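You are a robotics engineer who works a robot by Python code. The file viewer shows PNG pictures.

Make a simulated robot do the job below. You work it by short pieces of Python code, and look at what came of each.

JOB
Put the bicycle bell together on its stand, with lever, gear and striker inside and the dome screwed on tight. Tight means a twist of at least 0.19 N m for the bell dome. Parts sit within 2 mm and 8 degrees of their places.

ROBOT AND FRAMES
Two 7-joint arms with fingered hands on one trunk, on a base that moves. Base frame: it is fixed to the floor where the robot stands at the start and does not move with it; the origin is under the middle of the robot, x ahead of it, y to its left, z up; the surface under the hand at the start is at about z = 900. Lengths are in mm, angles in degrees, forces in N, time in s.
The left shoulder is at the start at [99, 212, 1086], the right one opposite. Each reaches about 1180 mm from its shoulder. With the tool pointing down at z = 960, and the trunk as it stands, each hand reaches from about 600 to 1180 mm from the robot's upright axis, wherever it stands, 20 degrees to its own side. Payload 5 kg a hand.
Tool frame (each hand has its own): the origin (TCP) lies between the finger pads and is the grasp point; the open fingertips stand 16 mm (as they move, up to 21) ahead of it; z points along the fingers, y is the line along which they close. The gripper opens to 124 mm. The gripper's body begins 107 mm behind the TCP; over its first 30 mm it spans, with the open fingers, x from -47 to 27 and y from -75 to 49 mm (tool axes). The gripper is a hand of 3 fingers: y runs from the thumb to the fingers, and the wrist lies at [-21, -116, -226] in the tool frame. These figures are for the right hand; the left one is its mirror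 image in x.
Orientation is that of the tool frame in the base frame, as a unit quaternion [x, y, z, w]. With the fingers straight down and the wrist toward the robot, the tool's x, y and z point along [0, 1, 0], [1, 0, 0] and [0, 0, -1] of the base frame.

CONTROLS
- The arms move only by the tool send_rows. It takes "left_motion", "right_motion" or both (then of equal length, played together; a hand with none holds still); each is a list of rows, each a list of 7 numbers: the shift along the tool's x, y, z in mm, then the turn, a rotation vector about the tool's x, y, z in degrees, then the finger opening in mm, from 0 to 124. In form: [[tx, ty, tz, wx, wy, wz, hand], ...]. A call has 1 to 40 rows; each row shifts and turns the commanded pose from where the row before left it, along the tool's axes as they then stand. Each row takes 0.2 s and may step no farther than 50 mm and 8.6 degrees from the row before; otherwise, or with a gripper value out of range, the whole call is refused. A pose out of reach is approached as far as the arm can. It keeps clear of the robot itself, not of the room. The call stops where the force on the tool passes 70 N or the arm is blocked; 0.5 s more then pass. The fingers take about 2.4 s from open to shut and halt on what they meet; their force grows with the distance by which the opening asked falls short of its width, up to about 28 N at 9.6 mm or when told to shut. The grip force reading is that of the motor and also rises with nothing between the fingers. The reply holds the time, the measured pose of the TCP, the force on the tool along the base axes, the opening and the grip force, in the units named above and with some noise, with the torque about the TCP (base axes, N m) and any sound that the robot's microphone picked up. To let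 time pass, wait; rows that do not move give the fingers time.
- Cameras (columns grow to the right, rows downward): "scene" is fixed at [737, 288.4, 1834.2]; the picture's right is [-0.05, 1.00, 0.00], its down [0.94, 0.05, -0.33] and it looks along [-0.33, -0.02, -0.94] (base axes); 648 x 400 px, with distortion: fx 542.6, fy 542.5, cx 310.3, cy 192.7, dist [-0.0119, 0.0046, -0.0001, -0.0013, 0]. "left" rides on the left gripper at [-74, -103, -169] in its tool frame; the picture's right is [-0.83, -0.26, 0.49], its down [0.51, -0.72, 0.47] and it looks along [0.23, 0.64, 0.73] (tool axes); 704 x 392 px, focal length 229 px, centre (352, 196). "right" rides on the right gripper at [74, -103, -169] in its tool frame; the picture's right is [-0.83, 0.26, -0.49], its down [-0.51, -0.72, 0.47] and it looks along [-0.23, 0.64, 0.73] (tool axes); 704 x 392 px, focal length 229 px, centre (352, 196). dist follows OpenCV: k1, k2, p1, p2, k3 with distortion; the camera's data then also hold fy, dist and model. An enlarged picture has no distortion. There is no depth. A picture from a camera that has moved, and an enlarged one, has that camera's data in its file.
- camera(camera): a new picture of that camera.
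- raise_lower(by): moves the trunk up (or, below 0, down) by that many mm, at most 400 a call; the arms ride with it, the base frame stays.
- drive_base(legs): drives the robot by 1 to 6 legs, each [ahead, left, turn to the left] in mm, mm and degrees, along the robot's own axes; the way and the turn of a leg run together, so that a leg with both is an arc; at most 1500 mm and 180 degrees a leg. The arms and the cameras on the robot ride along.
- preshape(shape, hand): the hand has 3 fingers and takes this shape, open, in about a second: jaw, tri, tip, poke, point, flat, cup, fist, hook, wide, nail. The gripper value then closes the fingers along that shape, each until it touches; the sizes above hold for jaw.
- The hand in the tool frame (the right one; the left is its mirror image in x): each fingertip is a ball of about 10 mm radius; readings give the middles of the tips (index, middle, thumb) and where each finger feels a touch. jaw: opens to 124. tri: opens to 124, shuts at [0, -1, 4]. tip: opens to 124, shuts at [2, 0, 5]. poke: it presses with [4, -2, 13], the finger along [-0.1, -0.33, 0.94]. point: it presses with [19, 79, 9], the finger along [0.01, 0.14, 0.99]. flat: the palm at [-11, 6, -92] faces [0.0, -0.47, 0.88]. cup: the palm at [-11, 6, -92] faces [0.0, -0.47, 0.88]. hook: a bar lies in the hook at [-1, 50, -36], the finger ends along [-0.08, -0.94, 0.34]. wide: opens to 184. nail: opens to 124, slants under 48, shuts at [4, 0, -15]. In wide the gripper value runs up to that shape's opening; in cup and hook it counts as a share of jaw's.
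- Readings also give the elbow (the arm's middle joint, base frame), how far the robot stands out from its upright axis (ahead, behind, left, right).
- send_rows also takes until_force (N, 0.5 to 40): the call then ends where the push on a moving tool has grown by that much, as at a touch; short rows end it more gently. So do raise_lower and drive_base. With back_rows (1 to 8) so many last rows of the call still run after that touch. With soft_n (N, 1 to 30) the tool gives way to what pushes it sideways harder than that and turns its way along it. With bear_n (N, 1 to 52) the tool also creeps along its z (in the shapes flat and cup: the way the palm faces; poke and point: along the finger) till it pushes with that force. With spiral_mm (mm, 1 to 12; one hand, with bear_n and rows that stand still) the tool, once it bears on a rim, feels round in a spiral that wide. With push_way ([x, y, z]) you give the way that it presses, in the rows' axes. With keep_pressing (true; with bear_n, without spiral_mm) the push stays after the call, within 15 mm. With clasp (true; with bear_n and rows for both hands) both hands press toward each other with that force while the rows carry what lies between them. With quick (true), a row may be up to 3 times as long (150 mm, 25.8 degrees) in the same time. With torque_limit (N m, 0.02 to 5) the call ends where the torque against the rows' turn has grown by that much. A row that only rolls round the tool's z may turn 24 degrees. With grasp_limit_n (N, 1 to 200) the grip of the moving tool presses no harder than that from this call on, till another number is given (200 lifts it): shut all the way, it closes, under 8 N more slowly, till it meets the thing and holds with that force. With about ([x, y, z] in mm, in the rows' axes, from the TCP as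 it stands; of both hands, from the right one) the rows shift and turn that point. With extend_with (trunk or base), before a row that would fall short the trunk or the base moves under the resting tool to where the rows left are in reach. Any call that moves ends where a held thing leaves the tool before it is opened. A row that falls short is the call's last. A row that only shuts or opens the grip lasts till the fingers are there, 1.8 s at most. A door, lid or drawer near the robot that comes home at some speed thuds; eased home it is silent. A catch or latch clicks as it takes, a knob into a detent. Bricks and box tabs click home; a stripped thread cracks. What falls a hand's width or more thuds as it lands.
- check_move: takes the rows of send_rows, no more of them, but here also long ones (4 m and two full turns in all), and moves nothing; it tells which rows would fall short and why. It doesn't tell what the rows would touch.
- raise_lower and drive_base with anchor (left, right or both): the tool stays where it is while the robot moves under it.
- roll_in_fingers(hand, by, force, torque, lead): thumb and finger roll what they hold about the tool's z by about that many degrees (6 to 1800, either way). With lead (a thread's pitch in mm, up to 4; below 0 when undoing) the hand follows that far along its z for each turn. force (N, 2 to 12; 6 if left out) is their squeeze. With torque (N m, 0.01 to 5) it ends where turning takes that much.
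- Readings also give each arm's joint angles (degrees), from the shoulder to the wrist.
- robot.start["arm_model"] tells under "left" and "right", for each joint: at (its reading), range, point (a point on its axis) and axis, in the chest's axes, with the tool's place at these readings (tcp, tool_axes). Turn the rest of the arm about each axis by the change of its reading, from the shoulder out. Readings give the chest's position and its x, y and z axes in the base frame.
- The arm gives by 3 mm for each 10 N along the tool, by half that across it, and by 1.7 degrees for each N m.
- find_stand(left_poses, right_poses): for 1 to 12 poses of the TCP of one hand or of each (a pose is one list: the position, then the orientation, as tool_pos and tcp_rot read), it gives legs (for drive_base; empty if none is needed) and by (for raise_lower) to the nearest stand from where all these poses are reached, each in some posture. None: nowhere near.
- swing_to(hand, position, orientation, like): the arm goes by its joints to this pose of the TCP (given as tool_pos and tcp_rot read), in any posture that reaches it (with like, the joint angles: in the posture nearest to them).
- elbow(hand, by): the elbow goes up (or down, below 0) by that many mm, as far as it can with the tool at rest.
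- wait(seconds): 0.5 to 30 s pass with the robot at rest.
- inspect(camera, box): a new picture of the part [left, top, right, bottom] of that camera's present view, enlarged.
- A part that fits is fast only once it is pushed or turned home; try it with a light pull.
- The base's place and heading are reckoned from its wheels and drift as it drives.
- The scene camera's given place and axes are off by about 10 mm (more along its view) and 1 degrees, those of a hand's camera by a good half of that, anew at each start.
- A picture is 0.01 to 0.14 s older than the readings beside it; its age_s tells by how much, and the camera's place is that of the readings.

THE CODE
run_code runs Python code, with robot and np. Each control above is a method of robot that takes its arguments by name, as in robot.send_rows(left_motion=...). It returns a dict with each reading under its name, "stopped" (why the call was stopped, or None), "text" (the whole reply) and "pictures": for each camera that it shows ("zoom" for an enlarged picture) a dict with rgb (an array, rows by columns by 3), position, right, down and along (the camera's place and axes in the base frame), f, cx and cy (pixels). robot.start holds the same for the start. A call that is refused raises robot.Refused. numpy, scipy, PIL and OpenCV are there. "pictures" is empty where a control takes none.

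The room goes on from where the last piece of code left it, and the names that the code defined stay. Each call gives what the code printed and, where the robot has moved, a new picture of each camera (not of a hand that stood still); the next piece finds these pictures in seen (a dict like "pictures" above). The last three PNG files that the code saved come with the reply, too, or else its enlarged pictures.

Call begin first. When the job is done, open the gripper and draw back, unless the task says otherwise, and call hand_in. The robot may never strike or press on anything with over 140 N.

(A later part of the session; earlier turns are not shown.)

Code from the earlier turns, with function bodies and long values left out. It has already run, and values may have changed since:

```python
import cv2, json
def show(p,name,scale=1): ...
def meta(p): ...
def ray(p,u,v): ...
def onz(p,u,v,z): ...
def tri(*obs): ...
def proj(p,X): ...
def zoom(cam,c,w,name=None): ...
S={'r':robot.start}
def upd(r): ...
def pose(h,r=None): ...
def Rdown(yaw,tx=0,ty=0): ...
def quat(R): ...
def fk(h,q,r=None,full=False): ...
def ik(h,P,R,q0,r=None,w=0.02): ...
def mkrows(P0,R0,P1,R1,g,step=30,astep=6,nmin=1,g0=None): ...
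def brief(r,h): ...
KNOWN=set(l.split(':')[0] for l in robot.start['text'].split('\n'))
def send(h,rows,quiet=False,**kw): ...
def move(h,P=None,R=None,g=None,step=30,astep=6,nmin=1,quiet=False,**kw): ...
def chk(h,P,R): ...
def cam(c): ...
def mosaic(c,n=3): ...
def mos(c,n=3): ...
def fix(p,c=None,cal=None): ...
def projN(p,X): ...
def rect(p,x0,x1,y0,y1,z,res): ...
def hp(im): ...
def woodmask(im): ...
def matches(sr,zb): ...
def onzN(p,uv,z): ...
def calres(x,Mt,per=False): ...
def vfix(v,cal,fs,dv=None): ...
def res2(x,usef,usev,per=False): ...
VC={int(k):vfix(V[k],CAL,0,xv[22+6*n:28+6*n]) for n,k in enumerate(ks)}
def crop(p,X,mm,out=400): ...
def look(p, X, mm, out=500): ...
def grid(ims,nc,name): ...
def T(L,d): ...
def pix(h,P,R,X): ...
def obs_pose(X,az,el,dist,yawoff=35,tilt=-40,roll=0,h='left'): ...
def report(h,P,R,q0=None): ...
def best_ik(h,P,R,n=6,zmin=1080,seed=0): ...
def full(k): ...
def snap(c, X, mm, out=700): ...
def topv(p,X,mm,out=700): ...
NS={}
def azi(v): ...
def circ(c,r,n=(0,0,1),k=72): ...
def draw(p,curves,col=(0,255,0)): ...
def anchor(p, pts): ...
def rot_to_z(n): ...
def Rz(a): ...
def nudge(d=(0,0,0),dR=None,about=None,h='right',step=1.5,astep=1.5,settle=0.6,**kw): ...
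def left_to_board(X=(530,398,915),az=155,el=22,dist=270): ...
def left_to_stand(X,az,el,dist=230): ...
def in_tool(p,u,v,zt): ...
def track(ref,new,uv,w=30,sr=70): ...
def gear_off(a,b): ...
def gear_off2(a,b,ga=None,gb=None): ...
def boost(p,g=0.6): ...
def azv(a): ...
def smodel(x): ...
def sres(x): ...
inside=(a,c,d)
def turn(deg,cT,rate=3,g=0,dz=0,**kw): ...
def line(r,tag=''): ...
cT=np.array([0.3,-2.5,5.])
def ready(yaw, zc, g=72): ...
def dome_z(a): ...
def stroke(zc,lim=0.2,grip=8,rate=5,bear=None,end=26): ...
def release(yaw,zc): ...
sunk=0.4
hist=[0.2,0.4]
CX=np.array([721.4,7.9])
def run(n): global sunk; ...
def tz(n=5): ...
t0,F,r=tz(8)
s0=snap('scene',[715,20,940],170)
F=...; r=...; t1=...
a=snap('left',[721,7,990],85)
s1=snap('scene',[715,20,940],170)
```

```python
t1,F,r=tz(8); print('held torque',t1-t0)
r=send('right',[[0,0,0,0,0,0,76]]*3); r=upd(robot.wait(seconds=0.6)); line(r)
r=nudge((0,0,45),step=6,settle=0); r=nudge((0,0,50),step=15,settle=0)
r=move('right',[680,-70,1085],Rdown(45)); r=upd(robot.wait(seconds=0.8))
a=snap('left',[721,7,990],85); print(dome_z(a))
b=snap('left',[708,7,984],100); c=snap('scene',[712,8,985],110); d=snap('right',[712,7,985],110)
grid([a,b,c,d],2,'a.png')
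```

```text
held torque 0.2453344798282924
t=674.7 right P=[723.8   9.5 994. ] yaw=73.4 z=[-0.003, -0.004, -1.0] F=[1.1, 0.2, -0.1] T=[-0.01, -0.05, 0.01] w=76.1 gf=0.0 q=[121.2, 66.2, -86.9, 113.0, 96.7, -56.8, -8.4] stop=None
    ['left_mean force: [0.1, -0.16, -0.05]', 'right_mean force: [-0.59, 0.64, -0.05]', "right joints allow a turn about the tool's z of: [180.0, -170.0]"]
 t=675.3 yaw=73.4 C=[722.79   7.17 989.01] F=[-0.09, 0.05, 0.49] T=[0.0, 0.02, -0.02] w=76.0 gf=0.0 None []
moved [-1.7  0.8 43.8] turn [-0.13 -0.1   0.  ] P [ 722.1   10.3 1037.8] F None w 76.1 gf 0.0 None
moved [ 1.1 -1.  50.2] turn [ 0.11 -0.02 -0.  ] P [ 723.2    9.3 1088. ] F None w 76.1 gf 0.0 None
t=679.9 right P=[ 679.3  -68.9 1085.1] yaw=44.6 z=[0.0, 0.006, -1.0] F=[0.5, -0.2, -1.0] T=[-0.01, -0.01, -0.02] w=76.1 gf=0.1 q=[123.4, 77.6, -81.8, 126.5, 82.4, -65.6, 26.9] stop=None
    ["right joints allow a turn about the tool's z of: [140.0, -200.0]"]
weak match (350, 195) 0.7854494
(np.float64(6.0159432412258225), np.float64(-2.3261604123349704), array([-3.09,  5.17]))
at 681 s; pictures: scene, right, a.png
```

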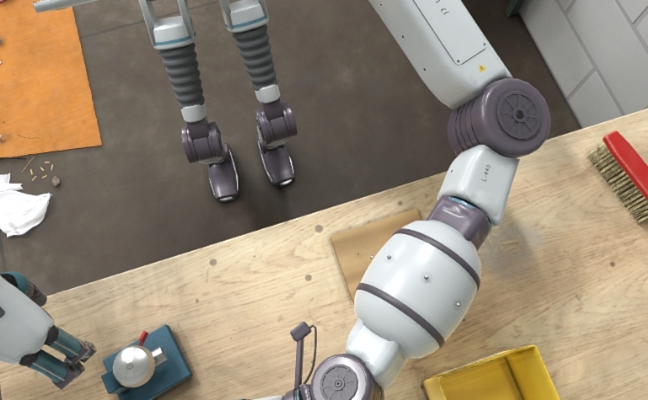

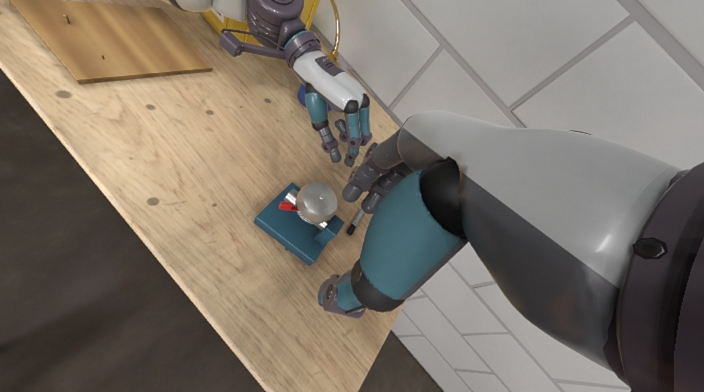

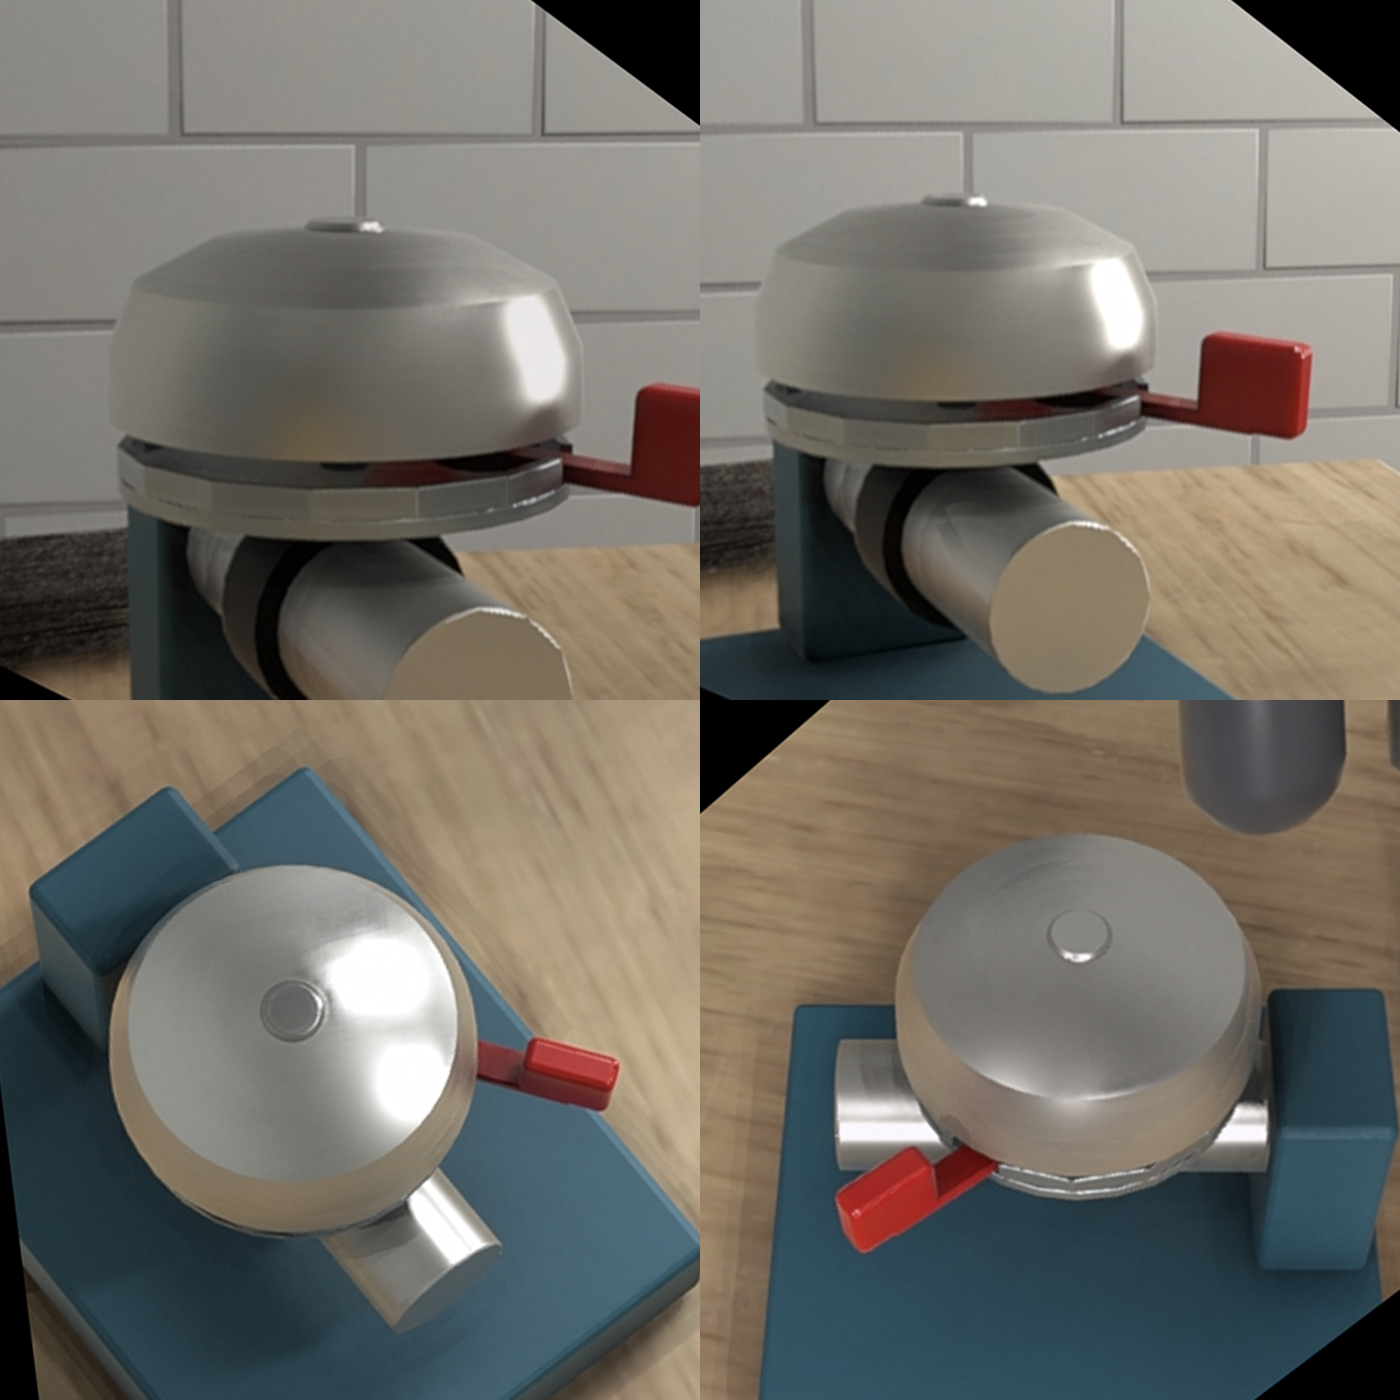

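```python
ci=inside[1]
hubw=onz(ci,407,325,984.3); padw=onz(ci,639,374,988.6); print('lever dir',azi(hubw-padw),'pad now',onz(c,574,359,988.6),'pad before',padw,'hub-pin',hubw-NS['lpin'])
Rn=Rdown(85)
r=move('right',np.r_[CX,1050]-Rn@cT,Rn,g=76,step=15,astep=4,quiet=True)
r=move('right',np.r_[CX,1012]-Rn@cT,Rn,g=76,step=8,quiet=True)
b=snap('left',[721,7,995],130)
r=move('right',np.r_[CX,988.5]-Rn@cT,Rn,g=76,step=3,until_force=5); r=upd(robot.wait(seconds=0.5)); line(r)
t0,F,r=tz(8); print('open baseline',t0,F)
r=send('right',[[0,0,0,0,0,0,0]]*2,grasp_limit_n=17,quiet=True); t1,F,r=tz(4); print('gripped',t1-t0,F); line(r)
for k in range(12):
    r=turn(-1.0,cT,rate=0.5); ex=[l for l in r['text'].split('\n') if l.split(':')[0] not in KNOWN and not any(x in l for x in('mean force','joints allow','_touch'))]
    t1,F,r=tz(6); P,R=pose('right'); print(k,f"yaw={azi(R[:,1]):.1f} torque={t1-t0:.3f}",F,ex)
    if t1-t0>0.265 or np.linalg.norm(F)>9: break
t1,F,r=tz(10); print('held',t1-t0)
```

```text
lever dir -19.767373344342076 pad now [677.3   13.42 988.6 ] pad before [677.74  13.87 988.6 ] hub-pin [-0.88  0.3   1.06]
t=687.1 right P=[721.9  12.1 993.8] yaw=85.0 z=[0.002, 0.006, -1.0] F=[0.1, -0.5, -0.9] T=[0.04, 0.01, -0.02] w=76.1 gf=0.1 q=[111.3, 64.3, -83.5, 108.6, 102.6, -57.0, -25.7] stop=None
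    ["right joints allow a turn about the tool's z of: [170.0, -160.0]"]
 t=687.6 yaw=84.8 C=[721.39   9.57 988.58] F=[0.41, 0.18, 0.31] T=[-0.01, -0.01, -0.04] w=76.1 gf=0.0 None []
open baseline -0.005793260452123724 [-0.21 -0.1   0.1 ]
gripped 0.06647940398221795 [-1.07  1.15  0.02]
 t=696.0 yaw=85.1 C=[721.1    9.96 988.58] F=[-1.37, 1.25, 0.15] T=[0.03, 0.04, 0.05] w=45.6 gf=16.5 [[9.1, 22.5, 5.1], [-11.0, 22.4, 5.4], [0.6, -33.2, 4.0]] []
0 yaw=84.3 torque=0.136 [-0.12  2.56  0.01] []
1 yaw=83.7 torque=0.238 [-1.28  0.69  2.01] []
2 yaw=82.7 torque=0.295 [0.6  0.79 0.2 ] []
held 0.2687877302605509
at 712 s; pictures: scene, right, 1183_zoom.png
```

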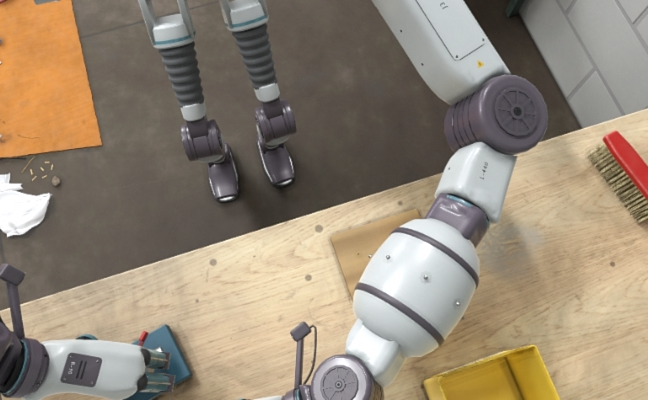

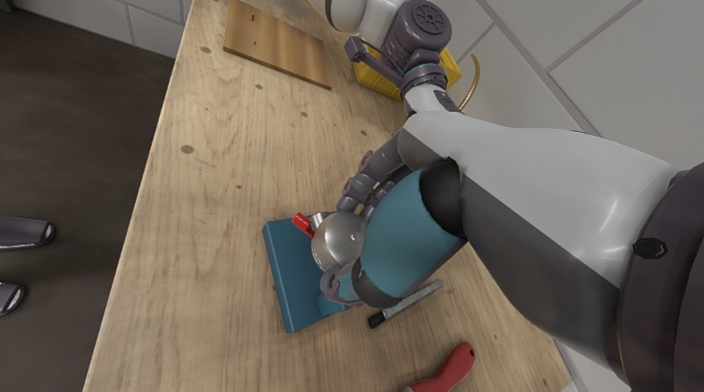

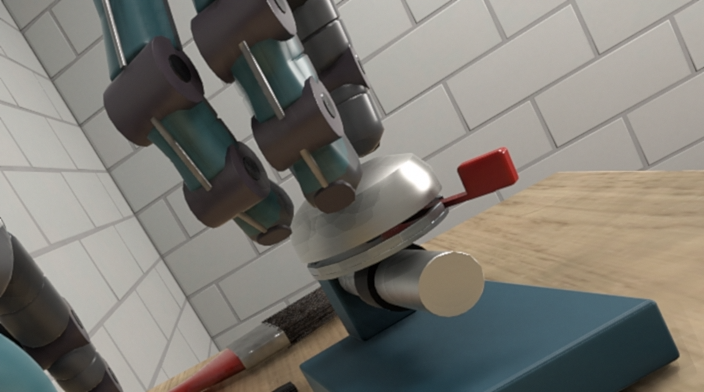

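```python
r=send('right',[[0,0,0,0,0,0,78]]*3,quiet=True); r=upd(robot.wait(seconds=0.6))
r=nudge((0,0,45),step=6,settle=0); r=nudge((0,0,70),step=15,settle=0)
r=move('right',[650,-130,1150],Rdown(35),g=124); r=upd(robot.wait(seconds=0.6))
a=snap('left',[712,7,986],100)
P,R=pose('left'); move('left',[P[0]-20,P[1],1090],R,step=15,quiet=True)
move('left',[640,260,1130],Rdown(-35,-40),quiet=True)
r=move('left',[480,500,1180],Rdown(-15,-20),g=124); r=upd(robot.wait(seconds=2))
c=snap('scene',[712,8,985],110); d=snap('right',[712,7,985],110)
now=fix(robot.camera(camera='scene')['pictures']['scene'],'scene')
e=np.zeros((700,700,3),np.uint8); e[:350,:567]=cv2.resize(robot.start['pictures']['scene']['rgb'],(567,350)); e[350:,:567]=cv2.resize(now['rgb'],(567,350))
grid([a,c,d,e],2,'a.png')
# other things on the bench: before and now, drawn from above
mL=mos('left'); mR=mos('right')
show(np.vstack([np.hstack([rect(p,640,1040,-200,500,903,1.0) for p in(VC[12],fix(mL))]),np.hstack([rect(p,640,1040,-200,500,903,1.0) for p in(VC[6],fix(mR))])]),'b.png')
```

```text
moved [-0.3 -0.4 44.4] turn [0. 0. 0.] P [ 721.5   11.6 1038. ] F None w 78.6 gf 0.1 None
moved [ 0.9  0.5 69.6] turn [0. 0. 0.] P [ 722.4   12.1 1107.6] F None w 78.6 gf 0.1 None
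t=720.2 right P=[ 648.5 -129.9 1150. ] yaw=34.8 z=[0.004, -0.005, -1.0] F=[0.8, 0.8, 0.6] T=[-0.03, 0.0, -0.01] w=117.5 gf=0.0 q=[127.8, 84.3, -78.5, 130.7, 84.5, -74.2, 33.3] stop=None
    ["right joints allow a turn about the tool's z of: [130.0, -200.0]"]
t=728.7 left P=[ 591.3  333.5 1144. ] yaw=-28.5 z=[0.485, -0.279, -0.829] F=[0.2, -0.1, -0.7] T=[-0.03, 0.02, 0.01] w=119.5 gf=0.1 q=[169.2, 58.6, -146.4, 127.2, 164.8, 4.9, -58.0] stop=None
    ['left hand out of reach, approached as far as the arm can: row 4 (row 4: joint 1, 3, 5 at its end (1 is at the shoulder); short by 27.0 mm and 3.0 degrees)', "left joints allow a turn about the tool's z of: [190.0, 0.0]"]
at 735 s; pictures: scene, right, left, a.png, b.png
```

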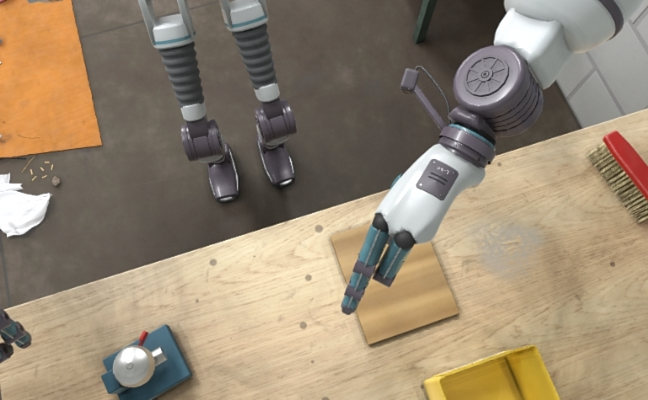

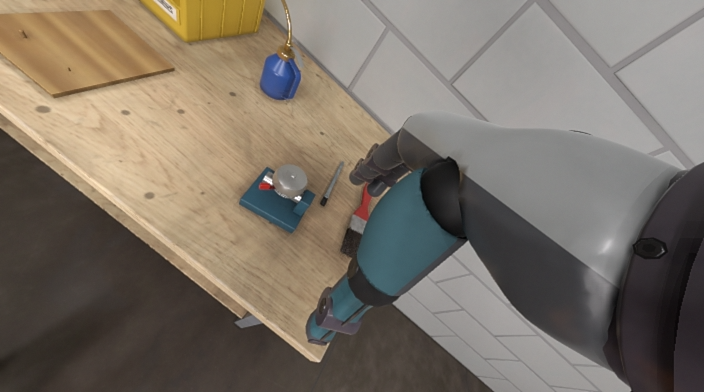

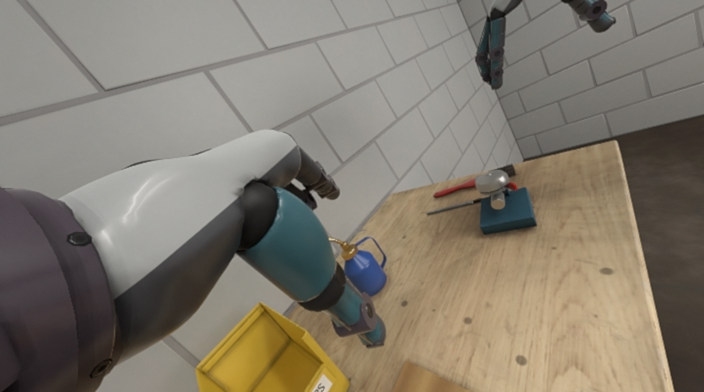

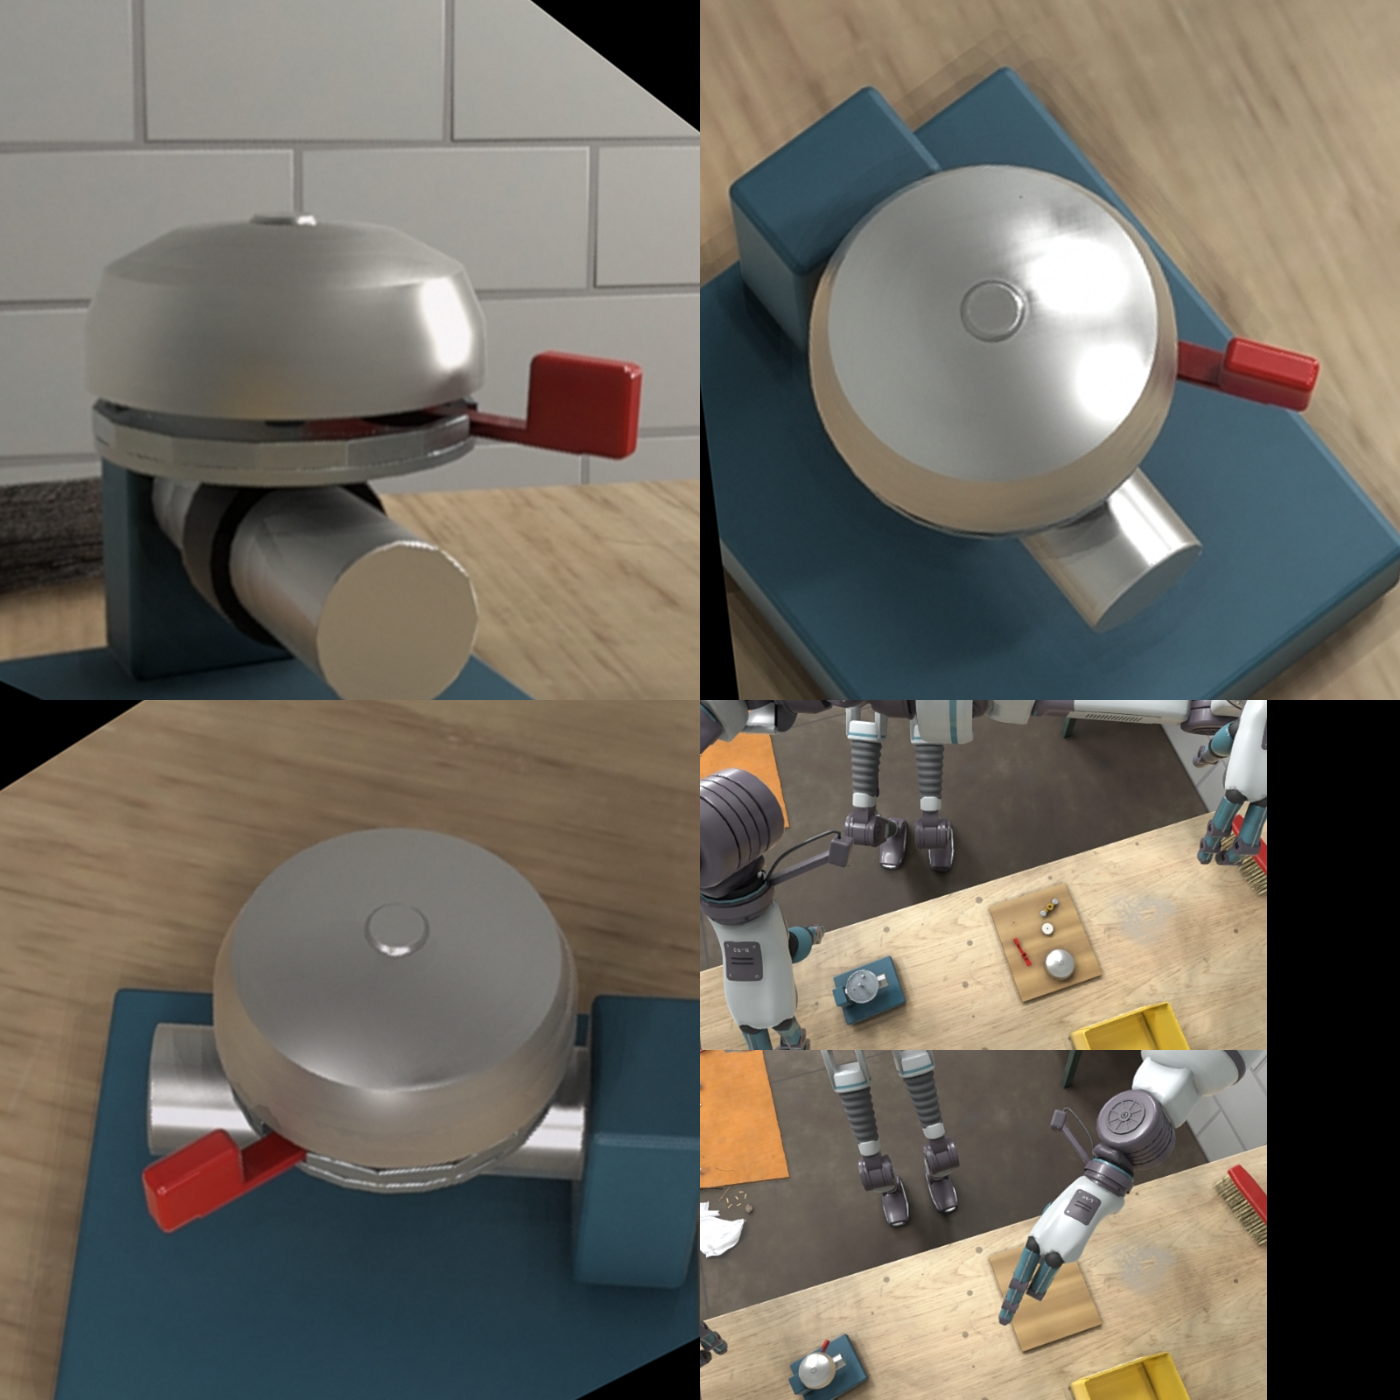

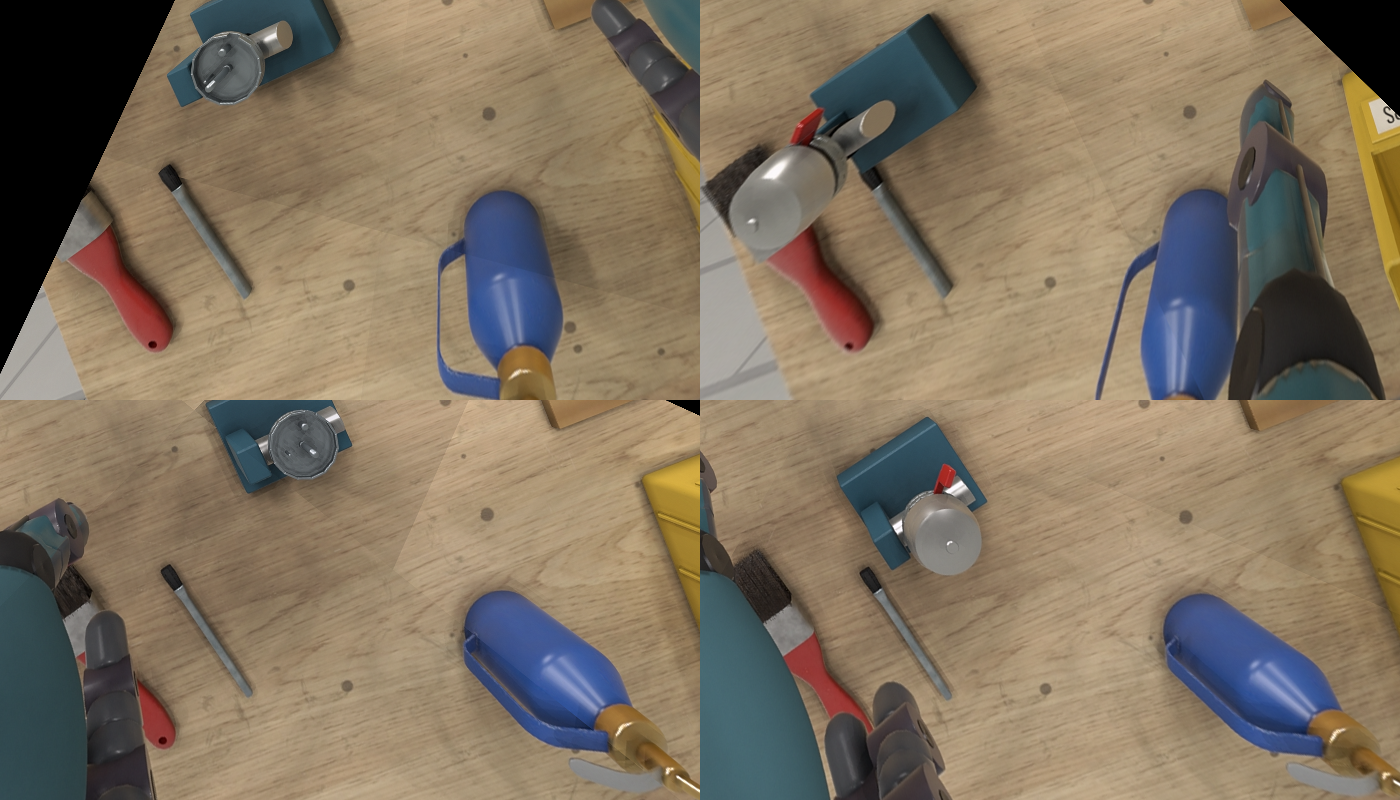

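```python
from PIL import Image
r = robot.camera(camera="scene")
now = r["pictures"]["scene"]["rgb"]
try:
    st = robot.start["pictures"]["scene"]["rgb"]
    both = np.concatenate([st, now], axis=0)
except Exception as e:
    print("no start picture", e)
    both = now
Image.fromarray(both.astype(np.uint8)).resize((both.shape[1]*2, both.shape[0]*2), Image.LANCZOS).save("final_cmp.png")
print(r["text"][:1500])
```

```text
taken
at 737 s; pictures: final_cmp.png
```

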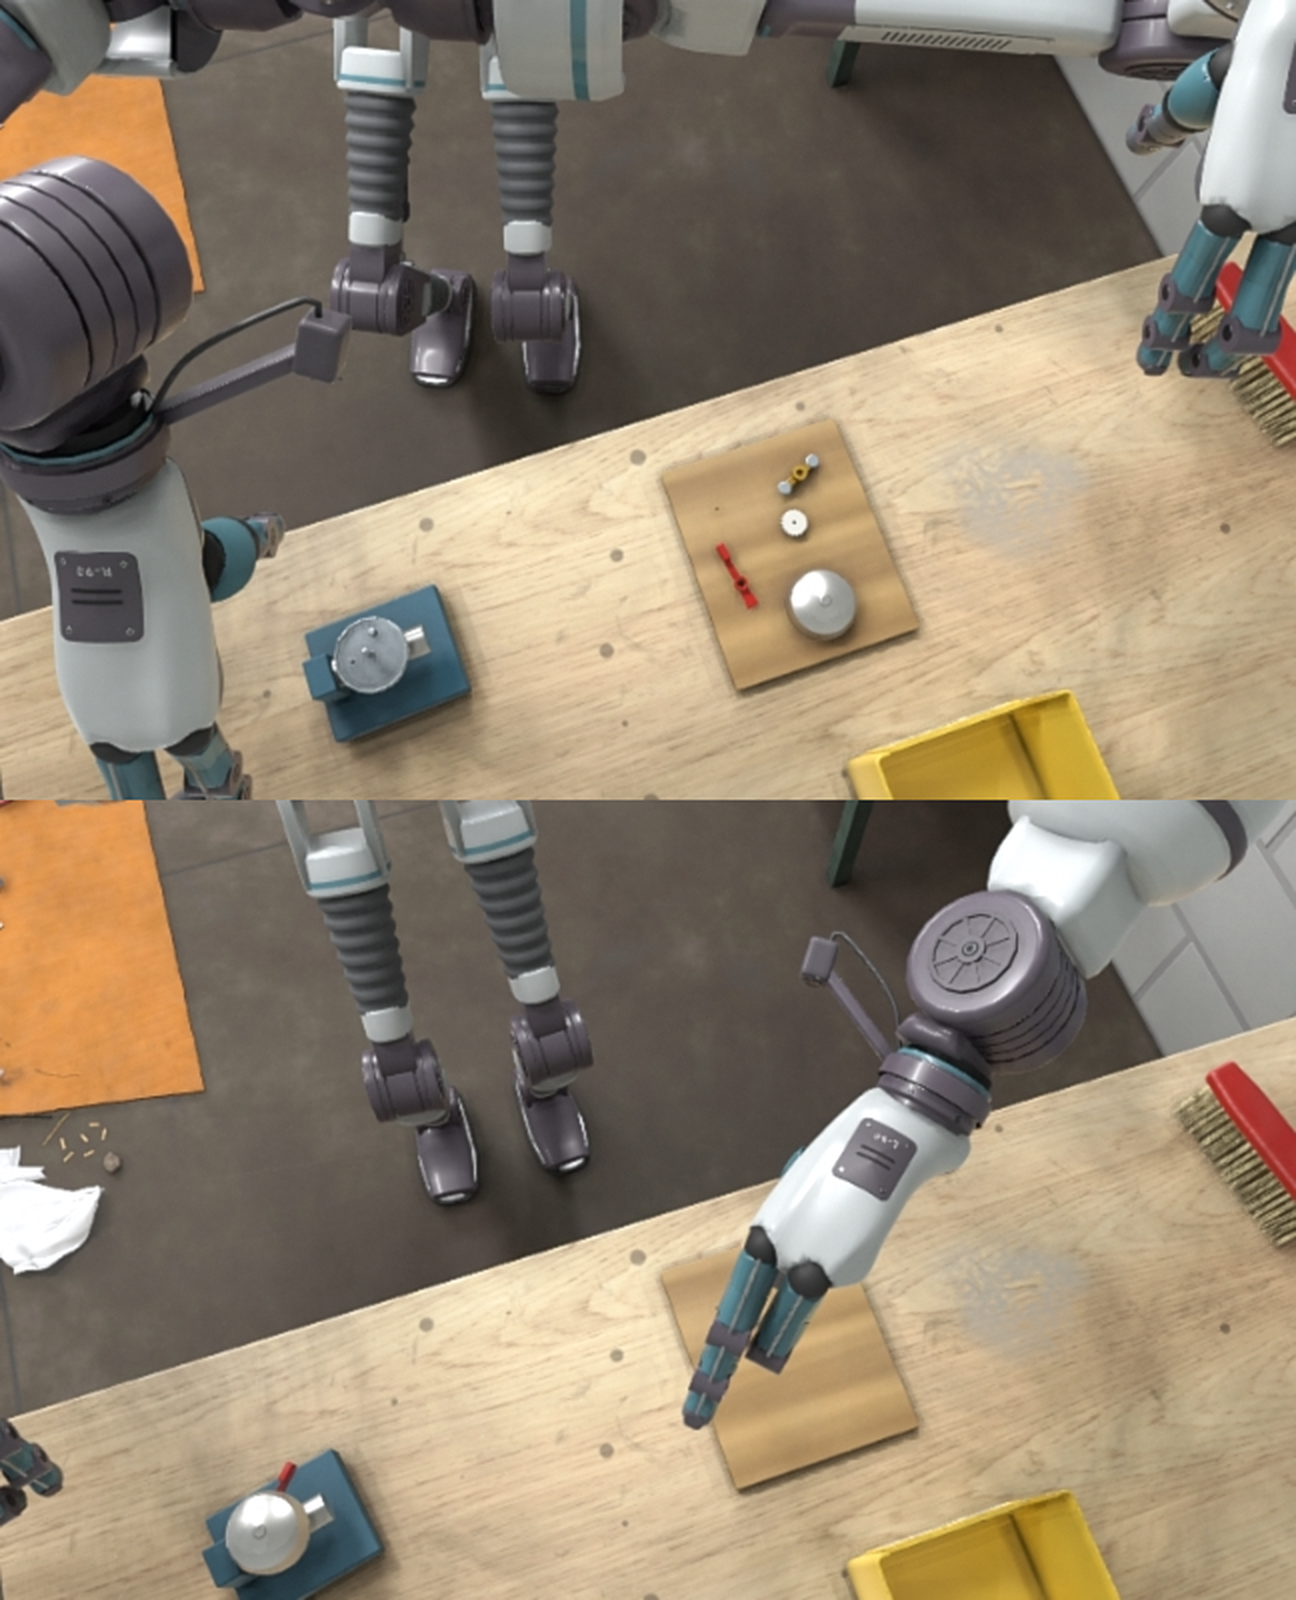

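Request:
hand_in()

```text
Handed in.
```

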